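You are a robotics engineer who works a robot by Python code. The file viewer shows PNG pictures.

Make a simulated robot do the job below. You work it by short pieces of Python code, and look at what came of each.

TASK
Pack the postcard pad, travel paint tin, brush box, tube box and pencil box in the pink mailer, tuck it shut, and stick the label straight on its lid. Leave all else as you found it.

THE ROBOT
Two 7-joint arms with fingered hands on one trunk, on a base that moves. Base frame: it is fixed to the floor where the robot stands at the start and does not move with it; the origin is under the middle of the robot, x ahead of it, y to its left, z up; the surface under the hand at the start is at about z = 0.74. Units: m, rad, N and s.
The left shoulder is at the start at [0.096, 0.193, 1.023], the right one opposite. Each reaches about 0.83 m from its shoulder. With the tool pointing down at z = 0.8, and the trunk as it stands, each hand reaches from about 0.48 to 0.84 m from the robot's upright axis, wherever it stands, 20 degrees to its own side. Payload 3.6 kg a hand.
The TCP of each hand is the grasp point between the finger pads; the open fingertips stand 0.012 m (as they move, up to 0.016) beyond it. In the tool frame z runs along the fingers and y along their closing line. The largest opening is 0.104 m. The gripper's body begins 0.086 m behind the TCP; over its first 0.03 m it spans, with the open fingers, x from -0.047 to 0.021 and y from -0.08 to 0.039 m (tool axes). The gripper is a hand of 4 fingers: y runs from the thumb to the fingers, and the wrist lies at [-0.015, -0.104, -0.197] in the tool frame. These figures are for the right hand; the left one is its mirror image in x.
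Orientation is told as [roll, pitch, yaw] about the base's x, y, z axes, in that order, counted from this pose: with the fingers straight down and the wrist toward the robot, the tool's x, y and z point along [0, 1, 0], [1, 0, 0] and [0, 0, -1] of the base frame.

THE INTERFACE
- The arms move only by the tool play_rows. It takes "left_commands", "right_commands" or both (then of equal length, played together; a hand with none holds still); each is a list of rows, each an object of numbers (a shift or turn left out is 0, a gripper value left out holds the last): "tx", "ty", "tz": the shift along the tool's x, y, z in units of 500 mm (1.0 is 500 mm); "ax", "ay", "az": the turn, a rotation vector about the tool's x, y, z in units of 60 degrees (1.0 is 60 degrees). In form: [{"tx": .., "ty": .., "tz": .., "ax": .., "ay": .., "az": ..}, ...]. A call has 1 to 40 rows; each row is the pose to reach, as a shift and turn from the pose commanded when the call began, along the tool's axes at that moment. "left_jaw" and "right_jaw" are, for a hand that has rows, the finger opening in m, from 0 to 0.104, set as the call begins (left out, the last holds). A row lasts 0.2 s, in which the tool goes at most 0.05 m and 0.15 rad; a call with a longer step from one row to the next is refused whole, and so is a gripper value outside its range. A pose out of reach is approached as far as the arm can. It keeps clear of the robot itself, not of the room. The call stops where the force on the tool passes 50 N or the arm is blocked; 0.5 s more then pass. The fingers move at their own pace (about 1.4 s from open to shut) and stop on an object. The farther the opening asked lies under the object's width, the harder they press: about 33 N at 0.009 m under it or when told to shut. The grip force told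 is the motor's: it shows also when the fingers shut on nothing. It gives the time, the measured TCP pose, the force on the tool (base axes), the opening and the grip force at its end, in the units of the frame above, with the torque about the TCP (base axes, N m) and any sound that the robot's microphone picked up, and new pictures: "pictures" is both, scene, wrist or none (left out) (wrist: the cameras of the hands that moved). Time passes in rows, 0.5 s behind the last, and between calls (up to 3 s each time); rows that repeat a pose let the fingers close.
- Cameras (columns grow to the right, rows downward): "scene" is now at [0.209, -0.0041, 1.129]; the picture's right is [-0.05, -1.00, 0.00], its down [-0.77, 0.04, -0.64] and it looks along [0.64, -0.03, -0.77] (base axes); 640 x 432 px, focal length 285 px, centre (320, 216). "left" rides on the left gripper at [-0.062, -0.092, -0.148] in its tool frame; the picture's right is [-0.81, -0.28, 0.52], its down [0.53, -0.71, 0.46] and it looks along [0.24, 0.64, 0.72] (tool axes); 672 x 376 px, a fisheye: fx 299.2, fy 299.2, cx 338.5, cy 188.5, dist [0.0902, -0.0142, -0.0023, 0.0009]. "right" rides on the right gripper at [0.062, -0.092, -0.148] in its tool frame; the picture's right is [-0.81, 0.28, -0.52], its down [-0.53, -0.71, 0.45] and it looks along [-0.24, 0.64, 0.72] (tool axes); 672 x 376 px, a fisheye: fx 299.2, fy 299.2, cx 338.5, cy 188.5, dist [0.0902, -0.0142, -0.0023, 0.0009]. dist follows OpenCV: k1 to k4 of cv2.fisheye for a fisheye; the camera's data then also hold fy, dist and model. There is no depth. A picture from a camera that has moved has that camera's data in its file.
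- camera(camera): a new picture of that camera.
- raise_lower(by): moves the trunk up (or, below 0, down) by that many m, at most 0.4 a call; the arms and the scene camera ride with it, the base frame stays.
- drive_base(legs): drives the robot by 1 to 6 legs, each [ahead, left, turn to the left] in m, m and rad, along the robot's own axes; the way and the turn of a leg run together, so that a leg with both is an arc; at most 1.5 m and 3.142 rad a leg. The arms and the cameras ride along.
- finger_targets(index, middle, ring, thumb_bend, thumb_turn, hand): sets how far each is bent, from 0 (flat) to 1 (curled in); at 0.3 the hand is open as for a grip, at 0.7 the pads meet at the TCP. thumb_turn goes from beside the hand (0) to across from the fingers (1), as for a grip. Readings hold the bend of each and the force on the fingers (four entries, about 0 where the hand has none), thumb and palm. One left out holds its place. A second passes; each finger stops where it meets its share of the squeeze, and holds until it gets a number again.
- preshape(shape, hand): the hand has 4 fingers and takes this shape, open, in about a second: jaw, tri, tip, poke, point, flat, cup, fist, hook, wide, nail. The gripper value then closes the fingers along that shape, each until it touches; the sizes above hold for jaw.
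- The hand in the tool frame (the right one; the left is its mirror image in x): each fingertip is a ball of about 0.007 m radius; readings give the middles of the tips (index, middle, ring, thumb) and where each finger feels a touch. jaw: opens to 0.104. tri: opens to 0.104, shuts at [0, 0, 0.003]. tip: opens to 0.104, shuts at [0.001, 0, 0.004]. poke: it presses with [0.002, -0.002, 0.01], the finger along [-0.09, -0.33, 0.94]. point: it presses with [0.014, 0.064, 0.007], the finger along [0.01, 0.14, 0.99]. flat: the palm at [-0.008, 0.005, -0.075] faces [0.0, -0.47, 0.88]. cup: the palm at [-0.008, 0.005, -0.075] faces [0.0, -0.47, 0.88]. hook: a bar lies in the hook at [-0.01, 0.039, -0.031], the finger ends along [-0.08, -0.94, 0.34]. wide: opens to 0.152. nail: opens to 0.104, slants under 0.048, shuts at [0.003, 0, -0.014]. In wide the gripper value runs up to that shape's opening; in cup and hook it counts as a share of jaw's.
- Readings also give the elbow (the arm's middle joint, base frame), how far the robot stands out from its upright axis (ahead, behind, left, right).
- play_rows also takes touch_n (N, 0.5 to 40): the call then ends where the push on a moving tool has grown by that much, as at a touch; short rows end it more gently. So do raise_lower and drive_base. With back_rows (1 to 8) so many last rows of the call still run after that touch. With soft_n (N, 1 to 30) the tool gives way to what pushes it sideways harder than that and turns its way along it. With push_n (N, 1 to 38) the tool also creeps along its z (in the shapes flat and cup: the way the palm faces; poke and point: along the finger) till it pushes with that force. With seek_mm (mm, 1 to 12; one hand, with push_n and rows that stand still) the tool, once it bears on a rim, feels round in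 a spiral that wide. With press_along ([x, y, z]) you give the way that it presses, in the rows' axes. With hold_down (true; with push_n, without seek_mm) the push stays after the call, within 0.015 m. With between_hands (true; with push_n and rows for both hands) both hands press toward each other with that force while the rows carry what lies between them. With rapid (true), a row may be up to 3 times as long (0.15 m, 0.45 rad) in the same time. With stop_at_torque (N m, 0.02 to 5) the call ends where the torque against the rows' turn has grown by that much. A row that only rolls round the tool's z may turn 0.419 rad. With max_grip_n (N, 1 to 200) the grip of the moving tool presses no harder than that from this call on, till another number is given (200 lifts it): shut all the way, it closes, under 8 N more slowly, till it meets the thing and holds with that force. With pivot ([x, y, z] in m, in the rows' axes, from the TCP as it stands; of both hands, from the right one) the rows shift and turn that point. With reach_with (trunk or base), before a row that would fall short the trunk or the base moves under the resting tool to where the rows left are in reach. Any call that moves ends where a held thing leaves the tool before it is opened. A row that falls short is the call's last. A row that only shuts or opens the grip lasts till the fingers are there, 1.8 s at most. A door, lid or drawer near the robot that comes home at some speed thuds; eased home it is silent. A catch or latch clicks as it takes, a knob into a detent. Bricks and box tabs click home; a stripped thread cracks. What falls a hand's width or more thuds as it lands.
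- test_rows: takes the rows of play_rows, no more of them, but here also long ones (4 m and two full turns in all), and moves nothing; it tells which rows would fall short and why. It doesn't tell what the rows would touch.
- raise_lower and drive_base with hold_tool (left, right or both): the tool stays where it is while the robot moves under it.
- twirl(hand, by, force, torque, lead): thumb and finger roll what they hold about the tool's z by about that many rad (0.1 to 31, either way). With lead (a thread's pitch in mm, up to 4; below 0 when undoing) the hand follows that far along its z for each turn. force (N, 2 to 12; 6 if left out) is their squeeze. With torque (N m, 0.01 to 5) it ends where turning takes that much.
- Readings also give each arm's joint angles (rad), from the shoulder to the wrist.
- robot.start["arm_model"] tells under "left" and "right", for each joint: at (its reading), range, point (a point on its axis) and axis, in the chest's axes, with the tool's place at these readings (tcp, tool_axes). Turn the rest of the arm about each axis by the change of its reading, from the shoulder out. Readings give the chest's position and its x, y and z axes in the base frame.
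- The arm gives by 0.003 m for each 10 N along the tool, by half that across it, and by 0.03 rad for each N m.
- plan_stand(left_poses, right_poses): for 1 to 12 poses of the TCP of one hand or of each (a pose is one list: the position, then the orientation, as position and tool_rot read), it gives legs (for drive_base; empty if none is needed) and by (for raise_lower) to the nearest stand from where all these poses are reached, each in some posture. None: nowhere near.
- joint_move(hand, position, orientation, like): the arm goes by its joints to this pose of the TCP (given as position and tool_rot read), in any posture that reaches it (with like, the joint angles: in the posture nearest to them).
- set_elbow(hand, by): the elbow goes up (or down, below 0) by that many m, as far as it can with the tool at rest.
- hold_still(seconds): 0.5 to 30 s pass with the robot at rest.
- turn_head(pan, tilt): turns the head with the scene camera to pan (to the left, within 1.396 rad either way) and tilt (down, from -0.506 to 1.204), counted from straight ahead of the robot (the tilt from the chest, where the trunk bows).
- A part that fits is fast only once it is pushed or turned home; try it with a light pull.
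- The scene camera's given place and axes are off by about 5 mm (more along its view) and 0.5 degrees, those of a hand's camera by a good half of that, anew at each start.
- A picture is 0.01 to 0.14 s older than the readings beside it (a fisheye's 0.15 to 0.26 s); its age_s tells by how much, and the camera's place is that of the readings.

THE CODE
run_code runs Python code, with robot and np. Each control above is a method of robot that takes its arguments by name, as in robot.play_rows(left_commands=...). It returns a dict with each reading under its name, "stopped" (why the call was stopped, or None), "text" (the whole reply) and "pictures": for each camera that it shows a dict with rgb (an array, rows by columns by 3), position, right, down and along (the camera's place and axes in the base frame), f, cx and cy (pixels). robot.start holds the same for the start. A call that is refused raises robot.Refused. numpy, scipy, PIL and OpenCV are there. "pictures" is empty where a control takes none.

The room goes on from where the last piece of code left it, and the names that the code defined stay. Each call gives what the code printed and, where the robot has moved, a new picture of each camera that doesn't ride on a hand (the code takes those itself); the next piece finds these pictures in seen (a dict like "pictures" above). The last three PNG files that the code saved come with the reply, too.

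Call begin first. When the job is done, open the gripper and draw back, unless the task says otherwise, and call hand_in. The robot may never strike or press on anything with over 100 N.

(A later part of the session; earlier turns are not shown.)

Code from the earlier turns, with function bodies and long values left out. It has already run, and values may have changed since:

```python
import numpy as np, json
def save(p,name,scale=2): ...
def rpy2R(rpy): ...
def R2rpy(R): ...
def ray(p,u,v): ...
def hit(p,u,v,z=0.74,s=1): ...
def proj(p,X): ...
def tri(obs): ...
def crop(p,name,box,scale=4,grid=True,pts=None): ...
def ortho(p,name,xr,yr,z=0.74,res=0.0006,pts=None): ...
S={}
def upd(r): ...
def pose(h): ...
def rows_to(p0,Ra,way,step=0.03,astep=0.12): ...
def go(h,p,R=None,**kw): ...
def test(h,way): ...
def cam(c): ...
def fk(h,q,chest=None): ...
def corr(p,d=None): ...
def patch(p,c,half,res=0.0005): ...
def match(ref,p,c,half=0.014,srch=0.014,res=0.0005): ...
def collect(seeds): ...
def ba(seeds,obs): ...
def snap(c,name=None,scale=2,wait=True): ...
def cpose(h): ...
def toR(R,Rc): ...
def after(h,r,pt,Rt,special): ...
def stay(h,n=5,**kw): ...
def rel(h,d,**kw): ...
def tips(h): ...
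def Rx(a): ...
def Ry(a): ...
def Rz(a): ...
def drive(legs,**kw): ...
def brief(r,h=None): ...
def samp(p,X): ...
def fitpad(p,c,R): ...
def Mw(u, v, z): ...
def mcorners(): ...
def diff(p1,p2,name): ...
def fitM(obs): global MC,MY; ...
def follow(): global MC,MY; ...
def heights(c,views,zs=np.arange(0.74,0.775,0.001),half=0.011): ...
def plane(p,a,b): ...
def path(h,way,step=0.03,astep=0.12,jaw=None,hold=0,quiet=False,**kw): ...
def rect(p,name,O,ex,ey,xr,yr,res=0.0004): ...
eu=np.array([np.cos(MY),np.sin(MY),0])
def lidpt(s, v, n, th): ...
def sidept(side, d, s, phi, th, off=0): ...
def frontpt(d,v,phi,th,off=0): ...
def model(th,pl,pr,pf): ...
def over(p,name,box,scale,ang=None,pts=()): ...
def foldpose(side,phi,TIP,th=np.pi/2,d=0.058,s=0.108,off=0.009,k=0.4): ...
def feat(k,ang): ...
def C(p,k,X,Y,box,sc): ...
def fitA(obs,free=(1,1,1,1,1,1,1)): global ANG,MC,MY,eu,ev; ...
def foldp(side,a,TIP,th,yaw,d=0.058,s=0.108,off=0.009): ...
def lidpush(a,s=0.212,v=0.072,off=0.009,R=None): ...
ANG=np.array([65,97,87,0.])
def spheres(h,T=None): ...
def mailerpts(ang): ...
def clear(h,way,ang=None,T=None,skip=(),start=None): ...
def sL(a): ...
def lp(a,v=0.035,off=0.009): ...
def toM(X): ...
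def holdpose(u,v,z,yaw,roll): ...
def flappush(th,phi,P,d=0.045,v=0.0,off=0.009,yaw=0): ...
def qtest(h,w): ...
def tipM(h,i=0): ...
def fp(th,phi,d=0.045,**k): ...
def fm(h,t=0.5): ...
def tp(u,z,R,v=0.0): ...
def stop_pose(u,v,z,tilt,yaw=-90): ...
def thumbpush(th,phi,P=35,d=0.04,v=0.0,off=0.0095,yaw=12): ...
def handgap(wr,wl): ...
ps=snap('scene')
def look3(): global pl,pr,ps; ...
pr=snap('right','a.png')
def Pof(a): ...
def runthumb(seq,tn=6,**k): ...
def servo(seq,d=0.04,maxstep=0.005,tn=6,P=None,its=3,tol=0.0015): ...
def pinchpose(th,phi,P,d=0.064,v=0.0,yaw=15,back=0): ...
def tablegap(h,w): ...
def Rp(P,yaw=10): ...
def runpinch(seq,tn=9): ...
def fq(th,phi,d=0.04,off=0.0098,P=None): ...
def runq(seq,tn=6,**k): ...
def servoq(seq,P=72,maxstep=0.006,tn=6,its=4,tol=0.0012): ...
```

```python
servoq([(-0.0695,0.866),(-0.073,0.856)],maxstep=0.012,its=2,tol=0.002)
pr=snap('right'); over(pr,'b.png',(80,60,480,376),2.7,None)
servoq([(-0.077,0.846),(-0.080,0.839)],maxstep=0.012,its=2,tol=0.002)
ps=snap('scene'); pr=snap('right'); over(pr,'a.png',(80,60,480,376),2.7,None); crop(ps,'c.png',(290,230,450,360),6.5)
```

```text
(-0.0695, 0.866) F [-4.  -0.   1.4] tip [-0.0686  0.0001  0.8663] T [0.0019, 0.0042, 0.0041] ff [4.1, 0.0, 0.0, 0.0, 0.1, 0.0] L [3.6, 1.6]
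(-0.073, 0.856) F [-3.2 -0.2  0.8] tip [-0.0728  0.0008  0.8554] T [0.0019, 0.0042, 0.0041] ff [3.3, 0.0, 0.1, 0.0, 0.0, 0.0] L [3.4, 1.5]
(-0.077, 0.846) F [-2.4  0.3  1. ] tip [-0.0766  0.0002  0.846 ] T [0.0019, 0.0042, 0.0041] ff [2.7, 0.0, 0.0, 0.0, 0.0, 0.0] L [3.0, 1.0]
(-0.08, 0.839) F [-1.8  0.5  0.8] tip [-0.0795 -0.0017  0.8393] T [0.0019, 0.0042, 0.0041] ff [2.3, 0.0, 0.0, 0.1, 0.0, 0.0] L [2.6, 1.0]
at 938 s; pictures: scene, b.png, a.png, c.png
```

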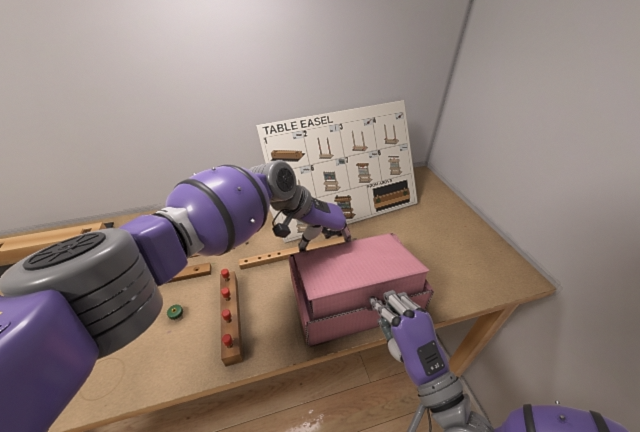

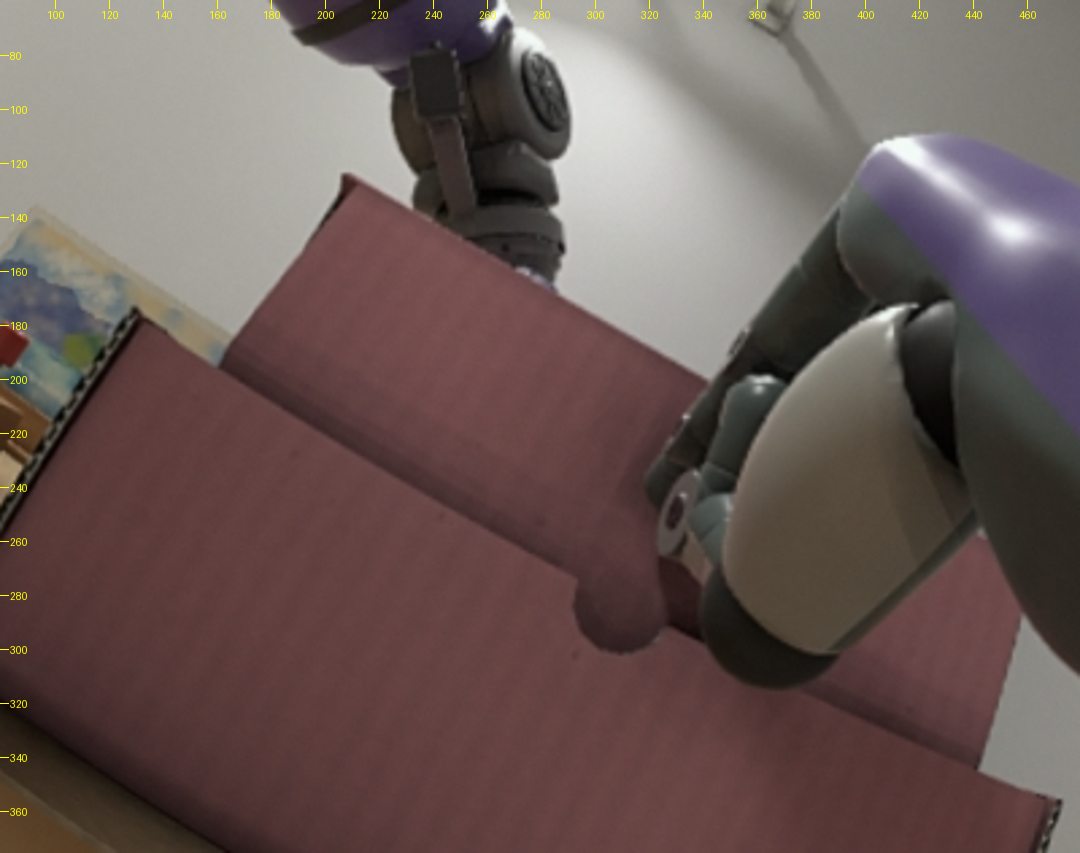

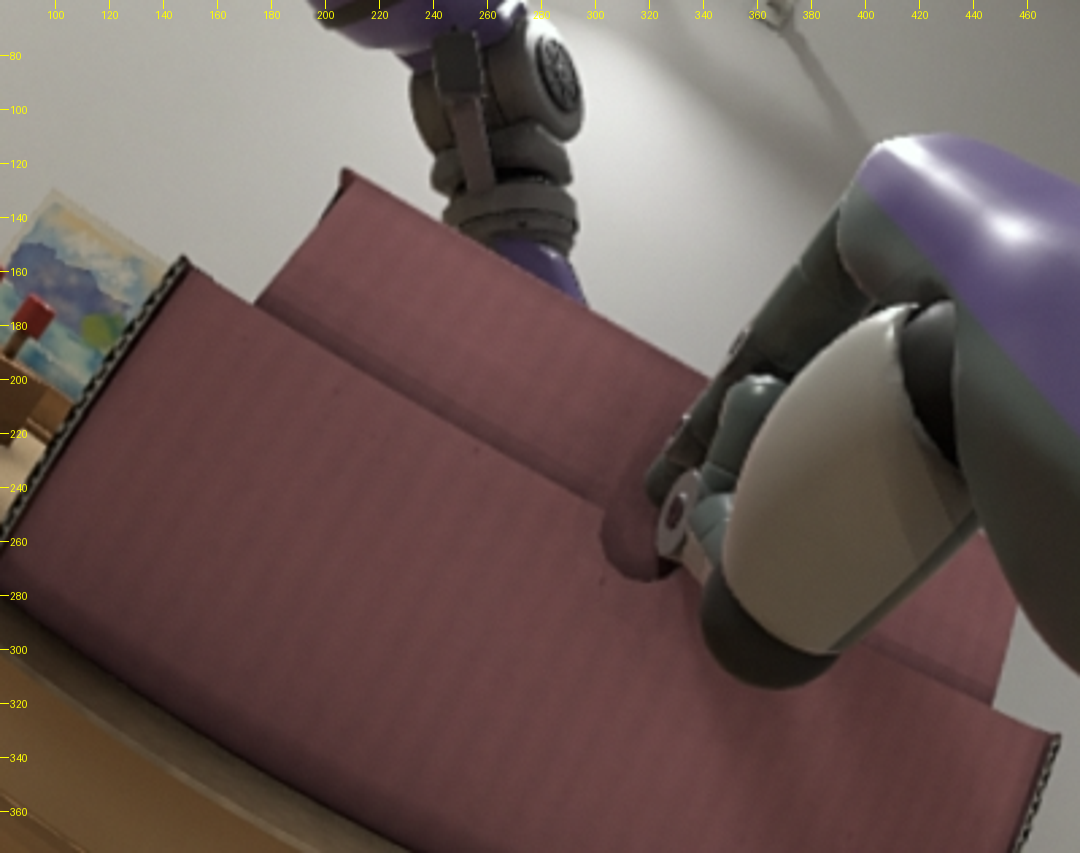

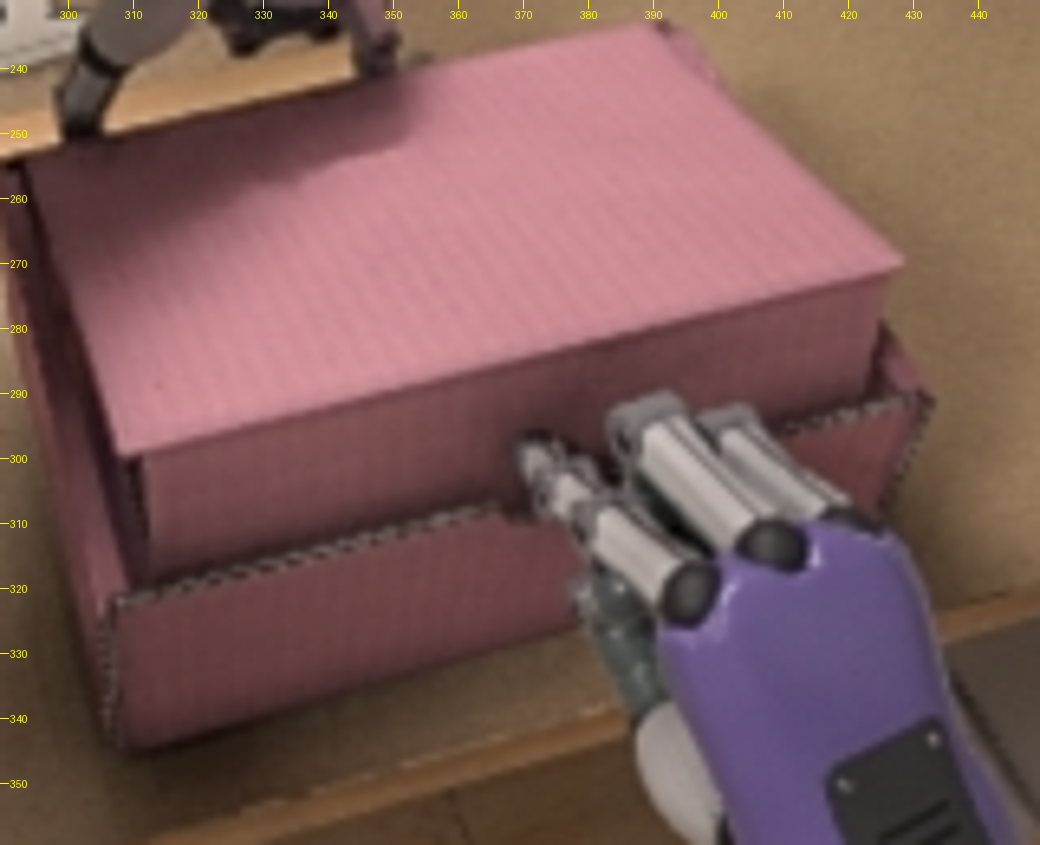

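```python
p,R=cpose('right')
path('right',[(p-0.012*eu,R)],step=0.002)
path('right',[(p-0.03*eu+np.array([0,0,0.01]),R)],step=0.008,hold=1)
ANG[0]=19; ANG[3]=100
ps=snap('scene'); pr=snap('right'); over(pr,'a.png',(80,60,480,376),2.7,ANG); over(ps,'c.png',(290,230,450,360),6.5,ANG)
```

```text
right p [0.5456, -0.2064, 0.8362] rpy [-0.004, -1.258, 0.224] F [0.0, 0.2, 0.1] open 0.0002 grip 0.2 [0.0, 0.0, 0.0, 0.0, 0.0, 0.0]
right p [0.529, -0.2075, 0.8461] rpy [-0.002, -1.255, 0.226] F [0.3, -0.3, 0.2] open 0.0002 grip 0.1 [0.0, 0.2, 0.0, 0.1, 0.0, 0.0]
at 944 s; pictures: scene, a.png, c.png
```

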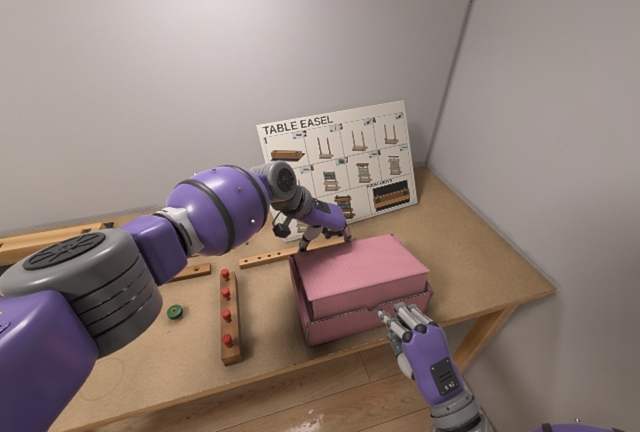

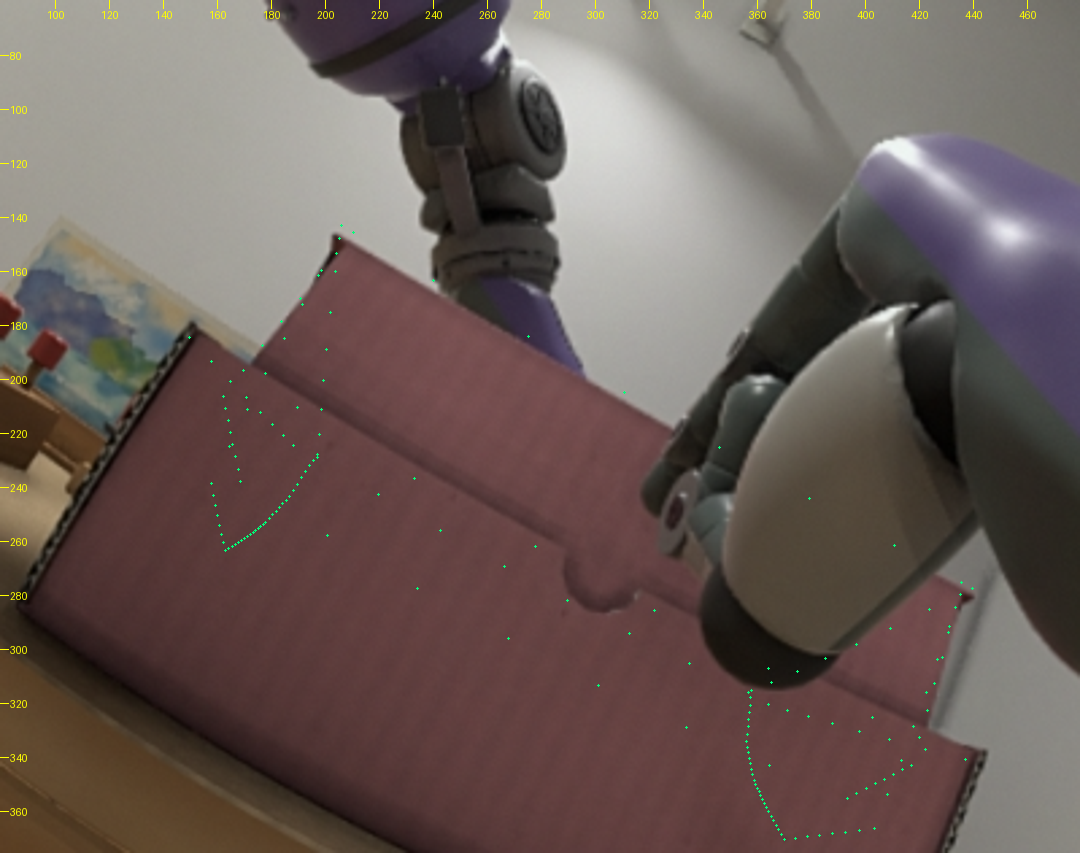

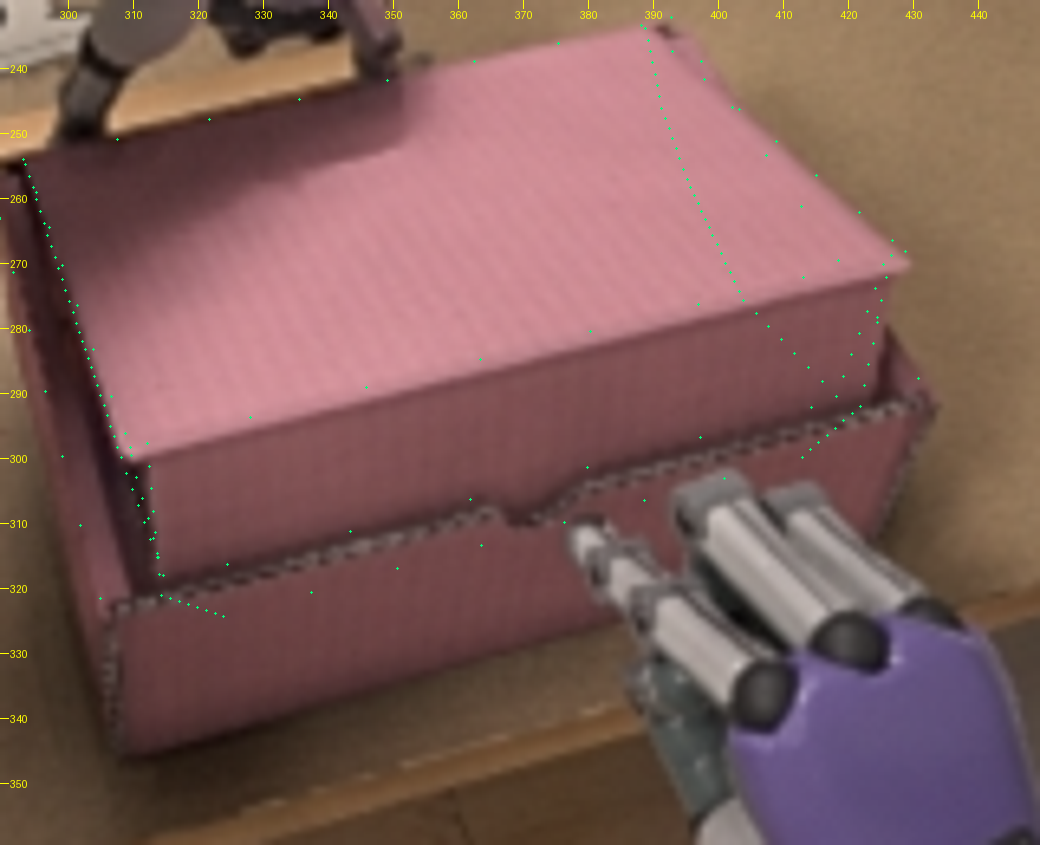

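```python
PKR=np.array(S['right_fingertips'][0]); print(PKR)
def lq(th,s=0.135,off=0.0105,P=12,yaw=20,v=0.0):
    R=Rp(P,yaw); return lidpt(s,v,-off,np.radians(th))-R@PKR,R
ANG[0]=18.5
w=[(Mw(-0.105,0,0.882),Rp(52,18)),(Mw(-0.075,0,0.898),Rp(28,20)),lq(18.5,off=0.02)]
c=clear('right',w); q=qtest('right',w+[lq(10),lq(0),lq(-2)]); print(q, handgap(w[-1],cpose('left')))
if c>0.002 and q=='ok':
    path('right',w,step=0.015,hold=1)
    for th in (16,12,8,4,1):
        r=path('right',[lq(th)],step=0.004,hold=1,touch_n=6,quiet=True)
        print(th,fm('right'),tipM('right'),S['right_finger forces'][0])
        if r['stopped']: break
    ps=snap('scene'); pr=snap('right'); over(pr,'a.png',(80,60,480,376),2.7,None); crop(ps,'c.png',(280,220,450,360),6)
```

```text
[0.002  0.0011 0.0027]
clearance right [(0.025, 'tip0', 'lid', 1.0), (0.0129, 'tip0', 'lid', 0.8), (0.0105, 'tip0', 'lid', 1.0)]
ok (np.float64(0.061), 'f1', 'palm')
right p [0.5994, -0.2022, 0.8888] rpy [0.004, -0.211, 0.428] F [0.5, -0.3, -0.3] open 0.0002 grip 0.2 [0.0, 0.0, 0.0, 0.0, 0.0, 0.1]
16 [ 0.8 -0.2  0.8] [-0.049   0.0003  0.8735] 1.1
12 [0.4 0.8 0.7] [-0.0518 -0.001   0.8622] 0.8
8 [ 0.3 -0.1  0.8] [-0.0564  0.0003  0.8531] 0.2
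4 [-0.3  0.1  0.6] [-0.0565 -0.0007  0.8445] 0.7
1 [0.4 0.1 0.9] [-0.0584  0.0003  0.8354] 0.9
at 959 s; pictures: scene, a.png, c.png
```

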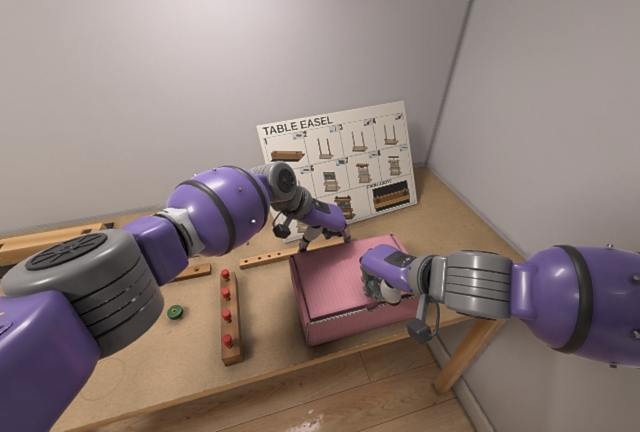

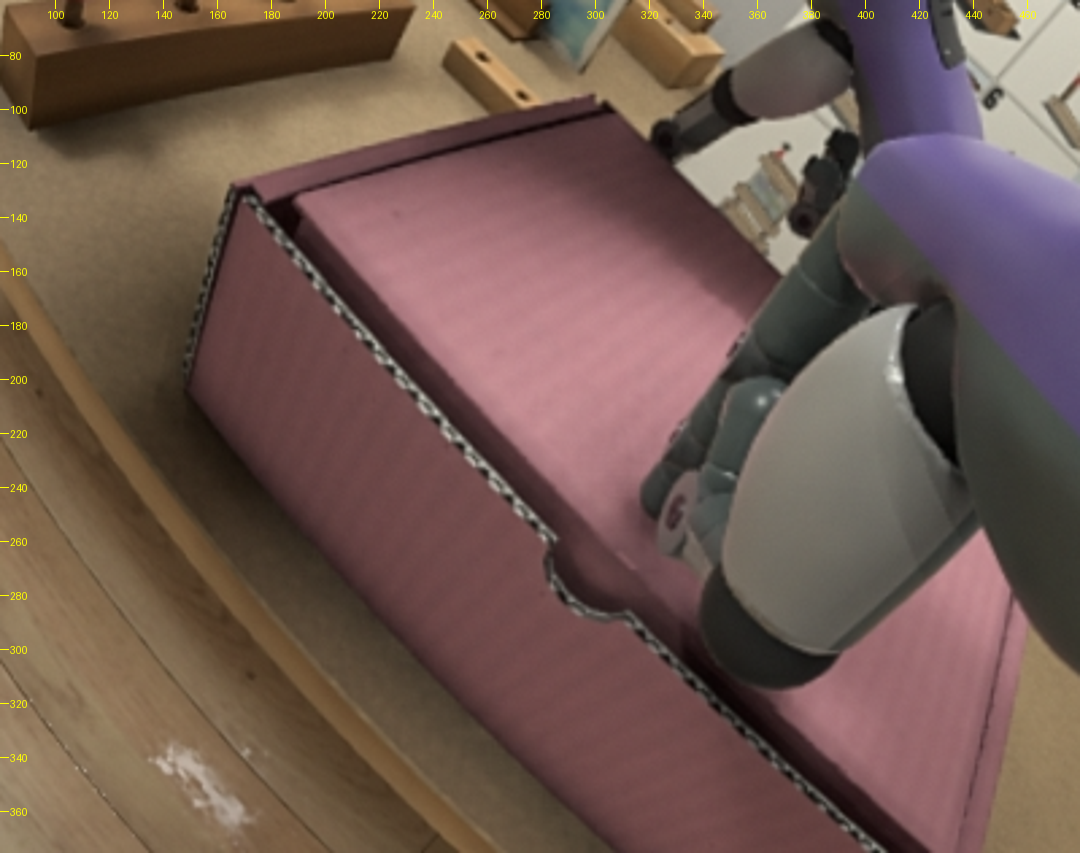

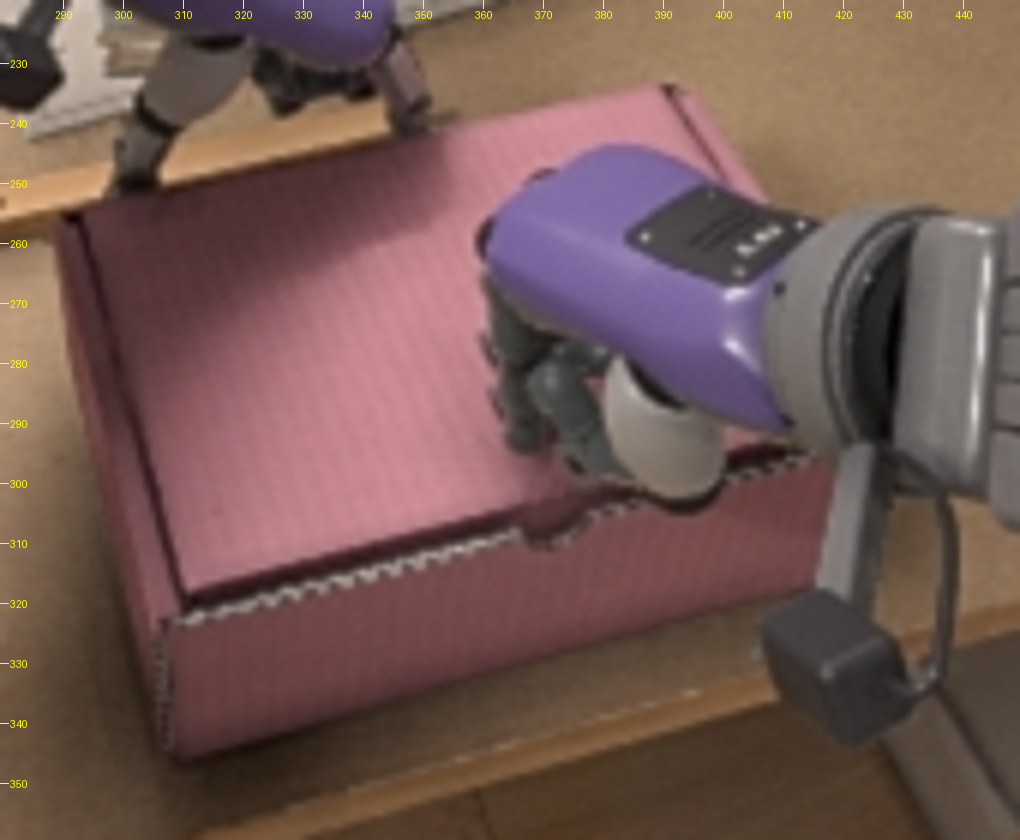

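```python
for th in (0,-1,-2,-3,-4):
    r=path('right',[lq(th)],step=0.0012,hold=1,touch_n=4,quiet=True)
    print(th,fm('right'),tipM('right'),S['right_finger forces'][0],[l for l in r['text'].split('\n') if 'sound' in l or 'click' in l])
    if r['stopped'] or S['right_finger forces'][0]>4: break
pr=snap('right'); over(pr,'b.png',(80,60,480,376),2.7,None)
rel('right',(0,0,0.012),step=0.003,quiet=True)
rel('right',(0,0,0.04),step=0.01)
rel('left',0.008*eu,step=0.004,quiet=True); rel('left',(0,0,0.07),step=0.015)
ps=snap('scene'); pr=snap('right'); ANG[0]=0; ANG[3]=90; over(pr,'a.png',(80,60,480,376),2.7,ANG); crop(ps,'c.png',(280,220,450,360),6)
```

```text
0 [-0.2 -0.1  0.9] [-0.0585 -0.0018  0.833 ] 0.9 []
-1 [-0.2  0.3  0.8] [-0.0572 -0.0001  0.8305] 0.7 []
-2 [0.3 0.5 1.2] [-0.0603  0.001   0.8289] 0.6 []
right p [0.5839, -0.2023, 0.8317] rpy [-0.001, -0.209, 0.435] F [-0.5, 0.0, 1.0] open 0.0002 grip 0.1 [1.0, 0.1, 0.0, 0.0, 0.0, 0.0]
   >> ["stopped in row 3 (right hand): the force on the tool changed by as much as was asked; the commanded pose now lies on the row's line, as far along as the tool got"]
-3 [0.1 0.1 1.3] [-0.0583  0.0009  0.8293] 1.1 []
right p [0.5834, -0.2026, 0.8829] rpy [-0.001, -0.209, 0.435] F [0.1, -0.2, 0.2] open 0.0002 grip 0.0 [0.0, 0.0, 0.0, 0.0, 0.0, 0.0]
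left p [0.7391, -0.155, 0.8826] rpy [0.103, 0.003, -1.507] F [-0.5, 0.1, -0.4] open 0.0934 grip 0.1 [0.0, 0.0, 0.0, 0.0, 0.1, 0.0]
at 974 s; pictures: scene, b.png, a.png, c.png
```

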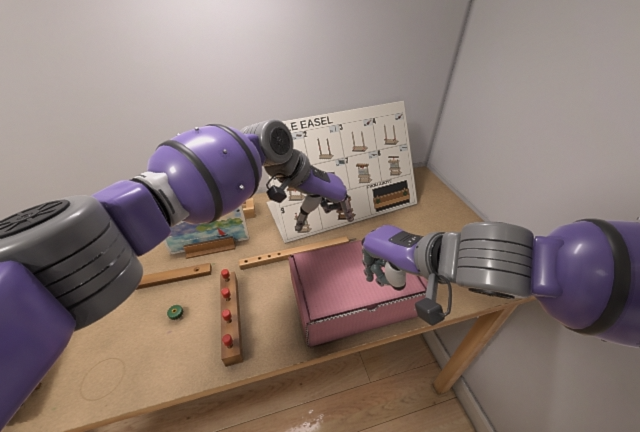

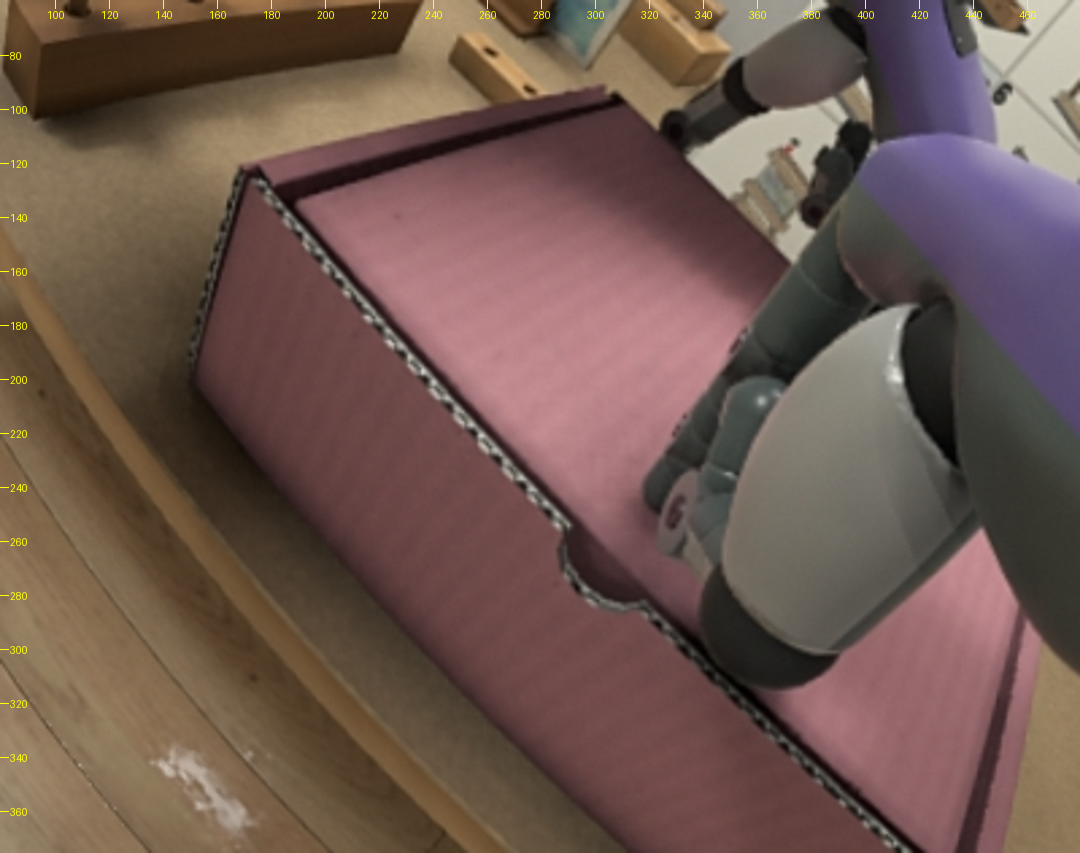

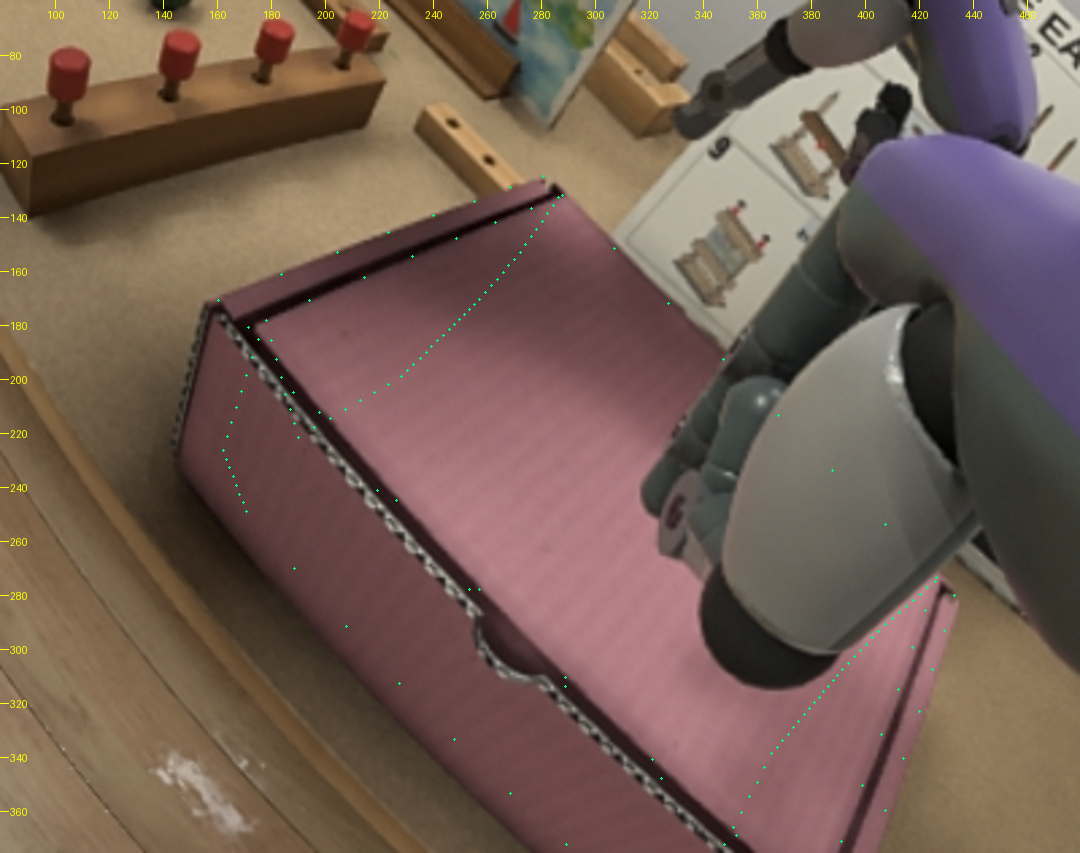

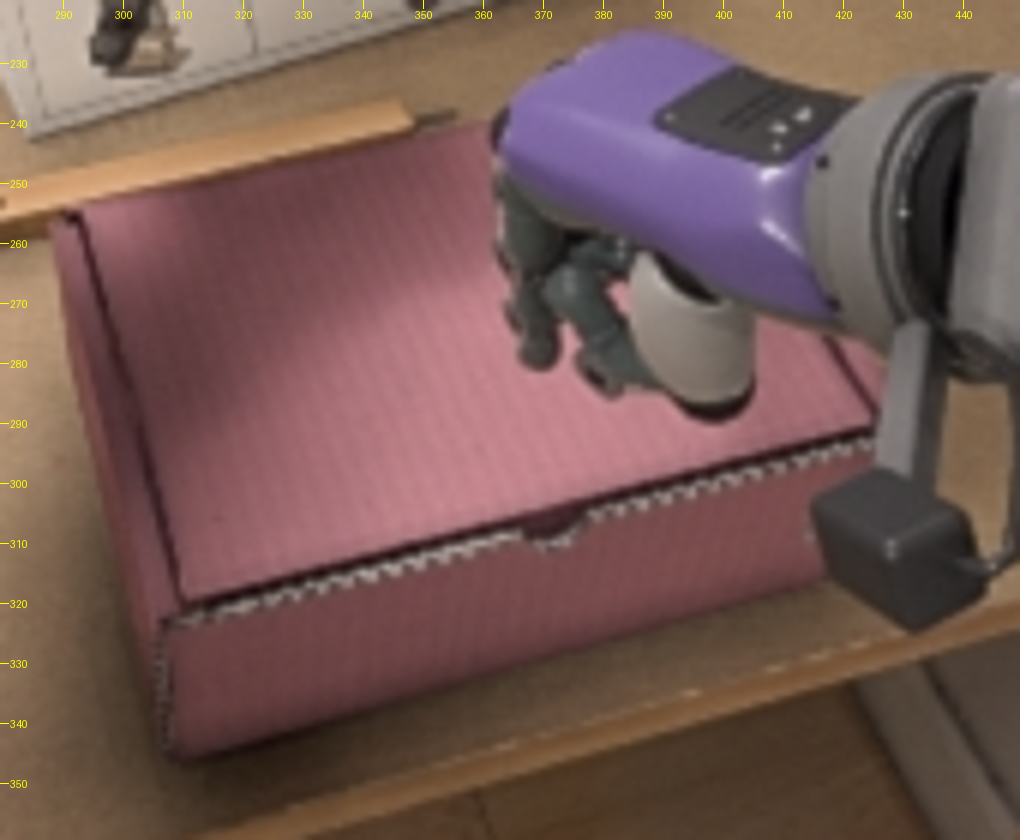

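```python
R0=rpy2R((0,0,0.0))
w=[(np.array([0.62,-0.26,0.93]),Rp(5,15)),(np.array([0.60,-0.36,0.95]),rpy2R((0,0,0.1)))]
print(qtest('right',w)); path('right',w,step=0.03)
w=[(np.array([0.68,-0.05,0.95]),rpy2R((0,0,-1.3))),(np.array([0.60,0.25,0.97]),rpy2R((0,0,-0.3))),(np.array([0.56,0.50,0.93]),rpy2R((0,0,0.2)))]
q=qtest('left',w); print(q)
if q=='ok': path('left',w,step=0.035)
ps=snap('scene'); crop(ps,'c.png',(280,220,450,360),6)
r=robot.turn_head(pan=0.7,tilt=0.65); upd(r)
ps=snap('scene','b.png'); pl=snap('left','a.png')
```

```text
ok
right p [0.5991, -0.3621, 0.9512] rpy [0.001, -0.007, 0.094] F [-0.6, -0.3, 0.3] open 0.0002 grip 0.1 [0.0, 0.1, 0.1, 0.0, 0.1, 0.1]
ok
left p [0.5571, 0.5005, 0.9328] rpy [0.003, 0.0, 0.201] F [-0.1, -0.3, -0.2] open 0.0951 grip 0.0 [0.0, 0.1, 0.0, 0.1, 0.0, 0.0]
at 987 s; pictures: scene, c.png, b.png, a.png
```

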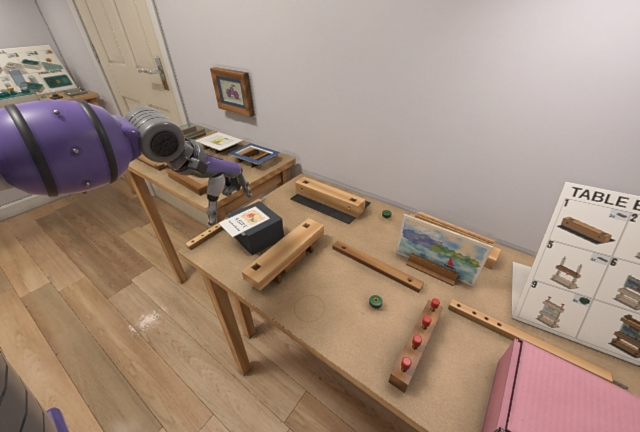

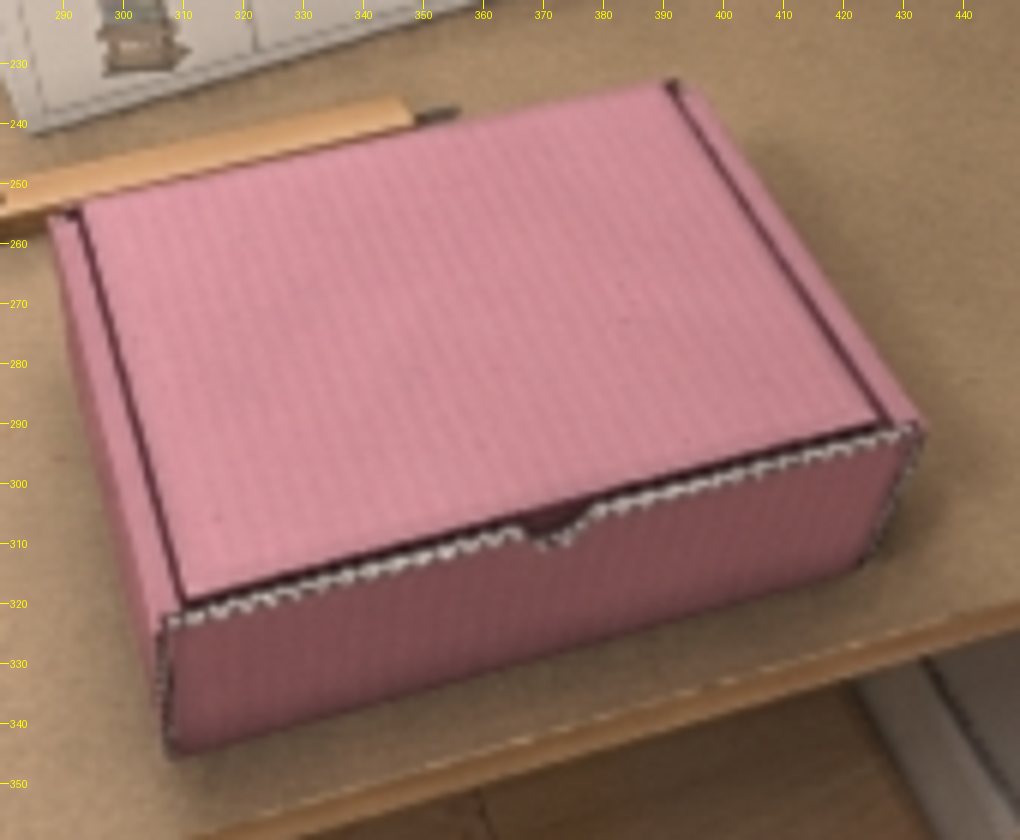

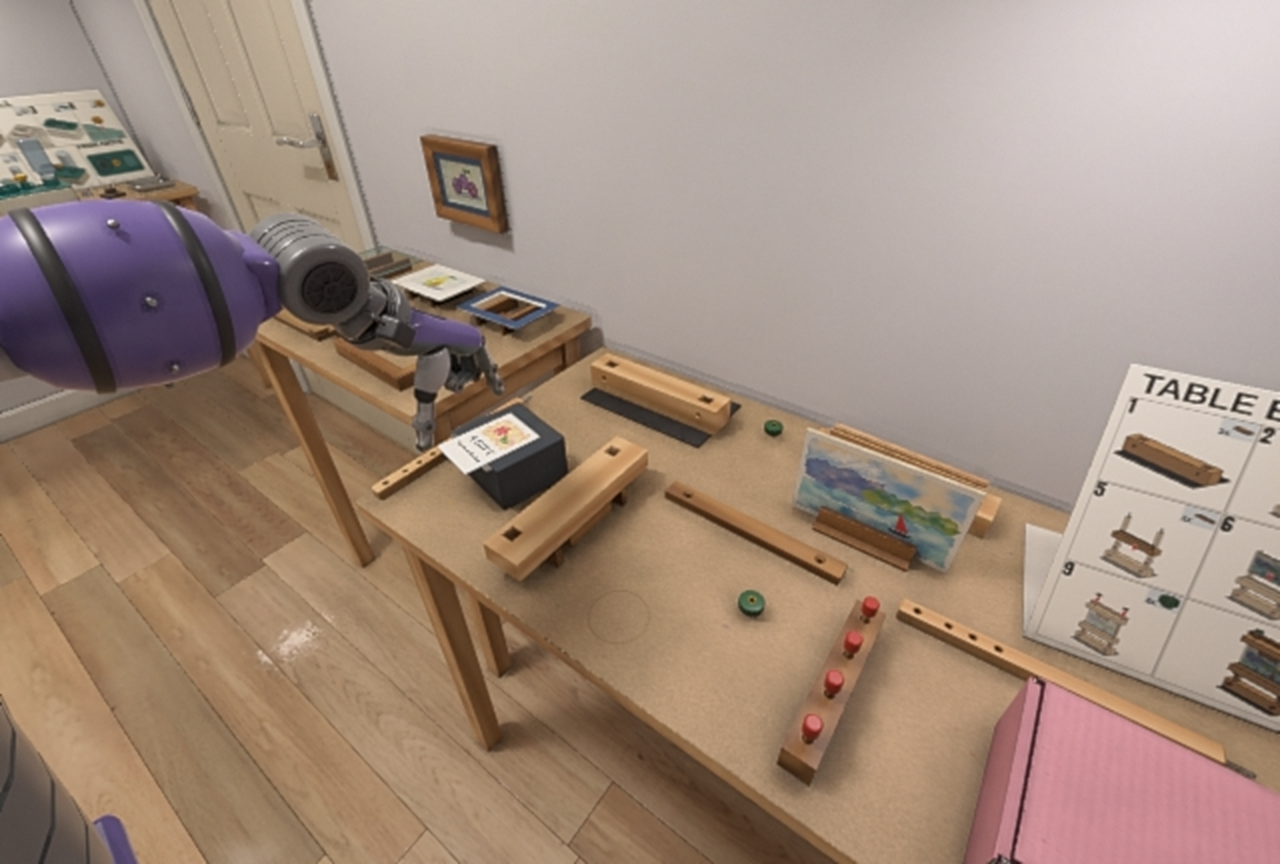

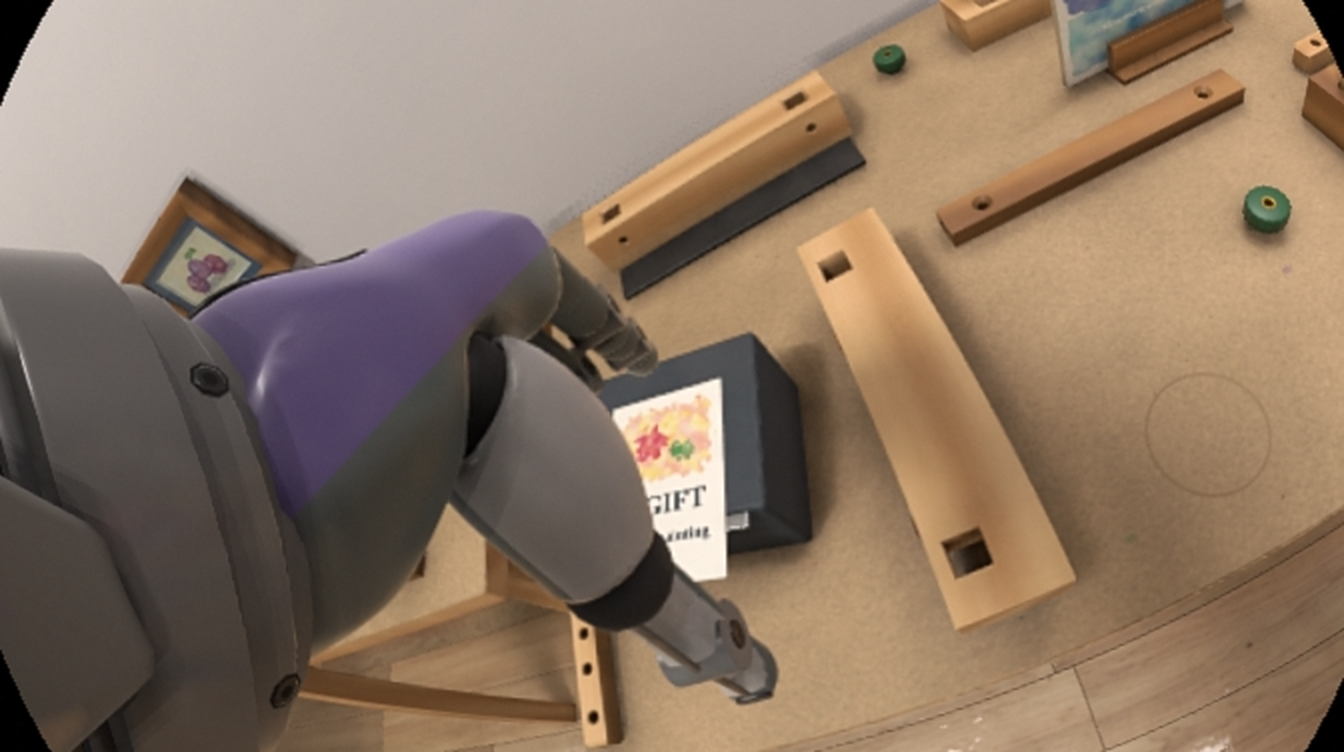

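```python
VL=[pl,ps]
w=[(np.array([0.56,0.28,0.96]),rpy2R((0,0,0.0)))]
print(qtest('left',w)); path('left',w,step=0.035)
r=drive([[-0.02,0.33,0]])
print(S['robot x, y, heading'],S['chest position'],S['stands out'])
r=robot.turn_head(pan=0.35,tilt=0.6); upd(r)
r=robot.preshape(shape='tri',hand='left'); upd(r); stay('left',5,jaw=0.045)
ps=snap('scene','b.png'); pl=snap('left','a.png'); VL+=[ps,pl]
```

```text
ok
left p [0.559, 0.2785, 0.9626] rpy [0.004, -0.003, 0.01] F [0.4, 0.2, -0.2] open 0.0951 grip 0.0 [0.0, 0.0, 0.0, 0.1, 0.0, 0.1]
left p [0.5389, 0.6134, 0.9622] rpy [0.002, -0.001, 0.008] F [-0.2, 0.4, -0.7] open 0.0951 grip 0.0 [0.1, 0.1, 0.0, 0.0, 0.0, 0.0]
right p [0.5803, -0.0249, 0.9518] rpy [0.001, -0.004, 0.096] F [0.0, 0.5, 0.9] open 0.0002 grip 0.1 [0.0, 0.0, 0.0, 0.1, 0.0, 0.0]
base [0.1049, 0.2949, -0.003] [0.519, 0.26, 0.571, 0.568]
[0.1049, 0.2949, -0.003] [0.16, 0.2987, 1.1699] [0.519, 0.26, 0.571, 0.568]
left p [0.5389, 0.6134, 0.9623] rpy [0.002, -0.001, 0.008] F [0.1, 0.5, 0.8] open 0.0442 grip 0.0 [0.0, 0.0, 0.1, 0.0, 0.0, 0.0]
at 1000 s; pictures: scene, b.png, a.png
```

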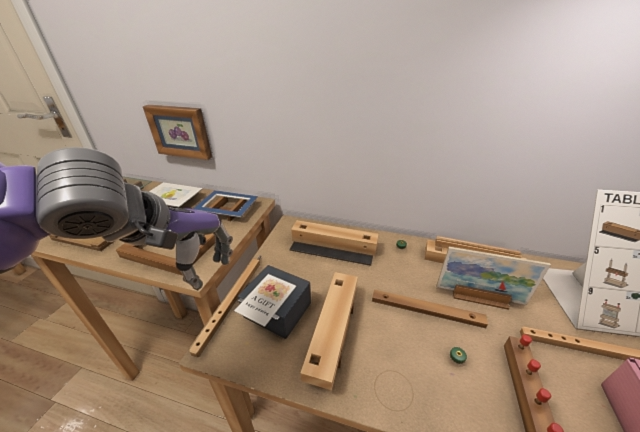

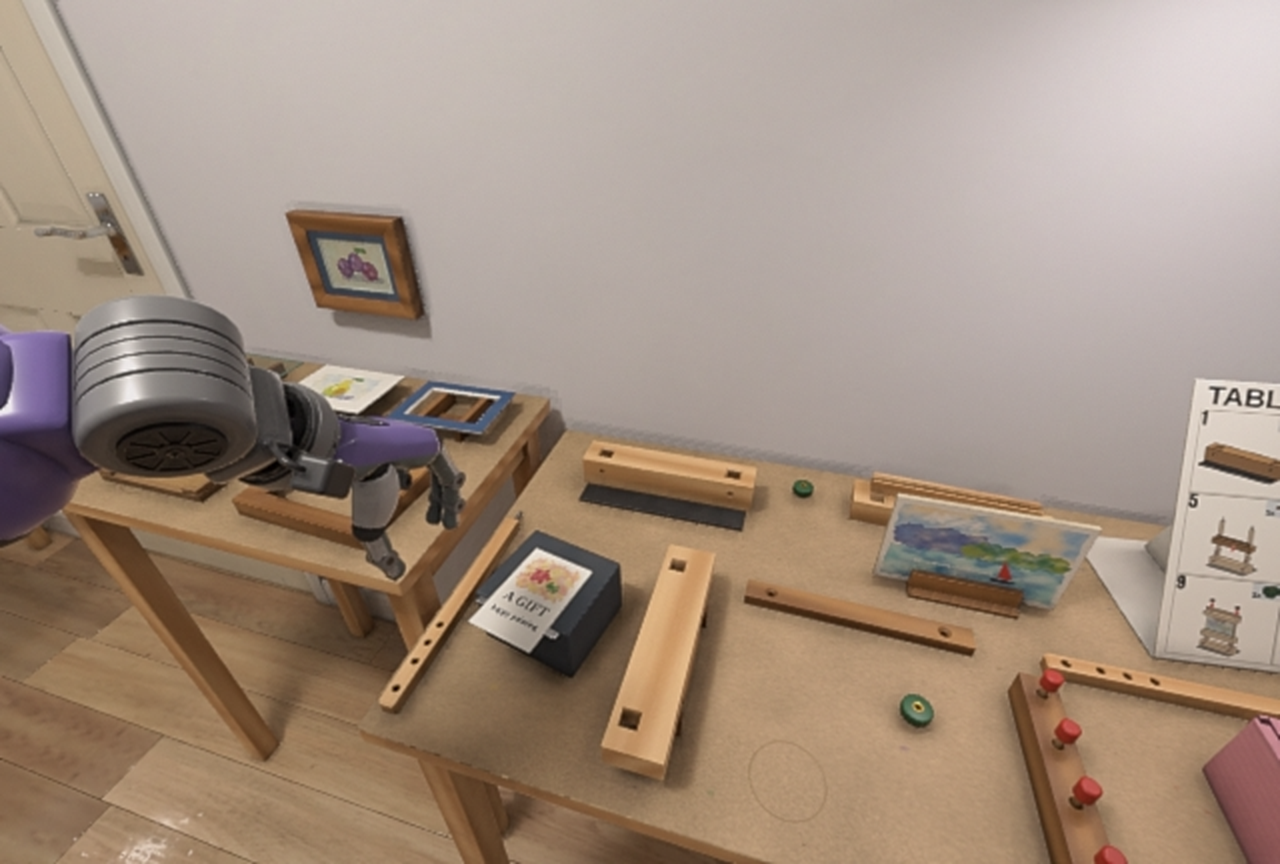

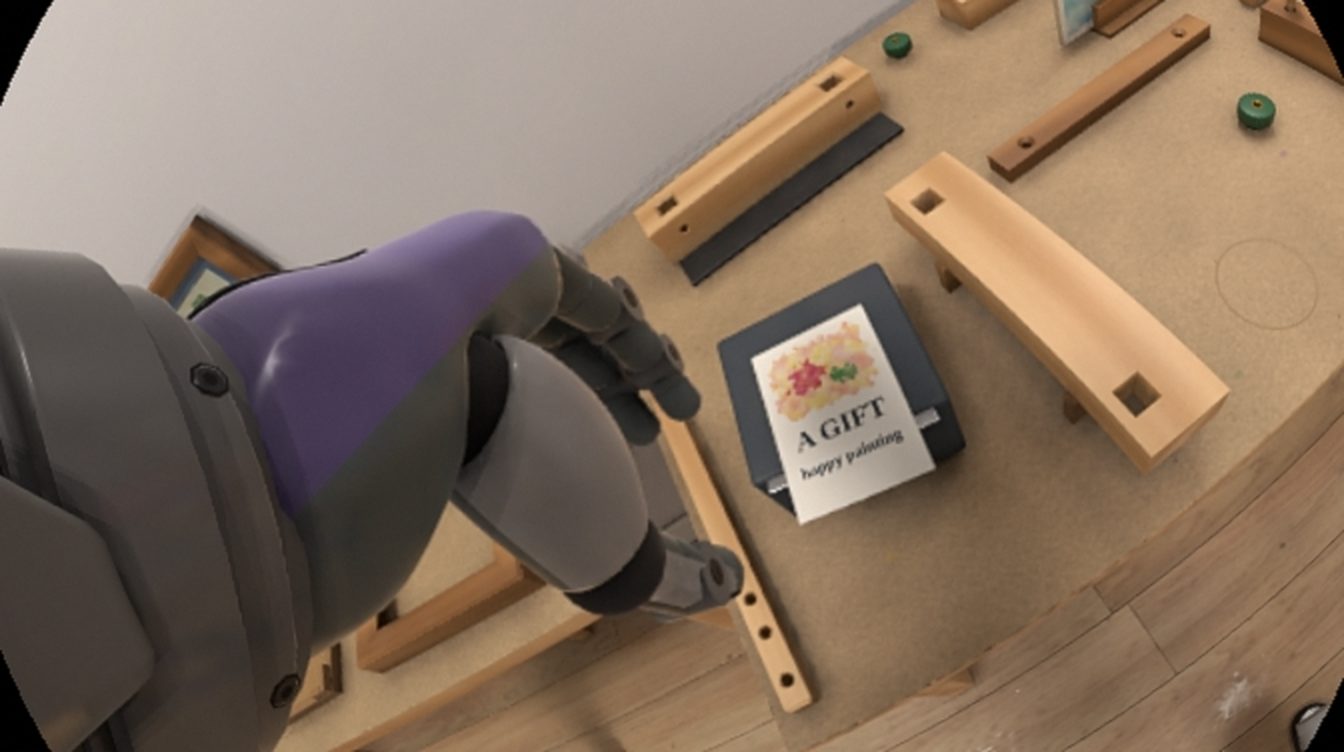

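```python
def Rw(P,yaw): return rpy2R((0,0,np.radians(yaw)))@Rx(np.radians(-P))
pA=pl; sA=ps
w=[(np.array([0.52,0.61,0.90]),Rw(35,-5)),(np.array([0.50,0.60,0.865]),Rw(55,-7))]
q=qtest('left',w); print(q,[tablegap('left',x) for x in w])
if q=='ok': path('left',w,step=0.025,hold=1)
pB=snap('left')
crop(pA,'a.png',(345,120,495,270),6.5); crop(pB,'b.png',(300,180,540,376),4.5); crop(sA,'c.png',(220,255,325,345),9)
```

```text
ok [(0.133, 'tip3'), (0.092, 'tip3')]
left p [0.499, 0.5999, 0.8656] rpy [-0.003, -0.963, -0.122] F [0.1, 0.9, 0.3] open 0.0444 grip 0.1 [0.1, 0.0, 0.0, 0.0, 0.0, 0.0]
at 1003 s; pictures: scene, a.png, b.png, c.png
```

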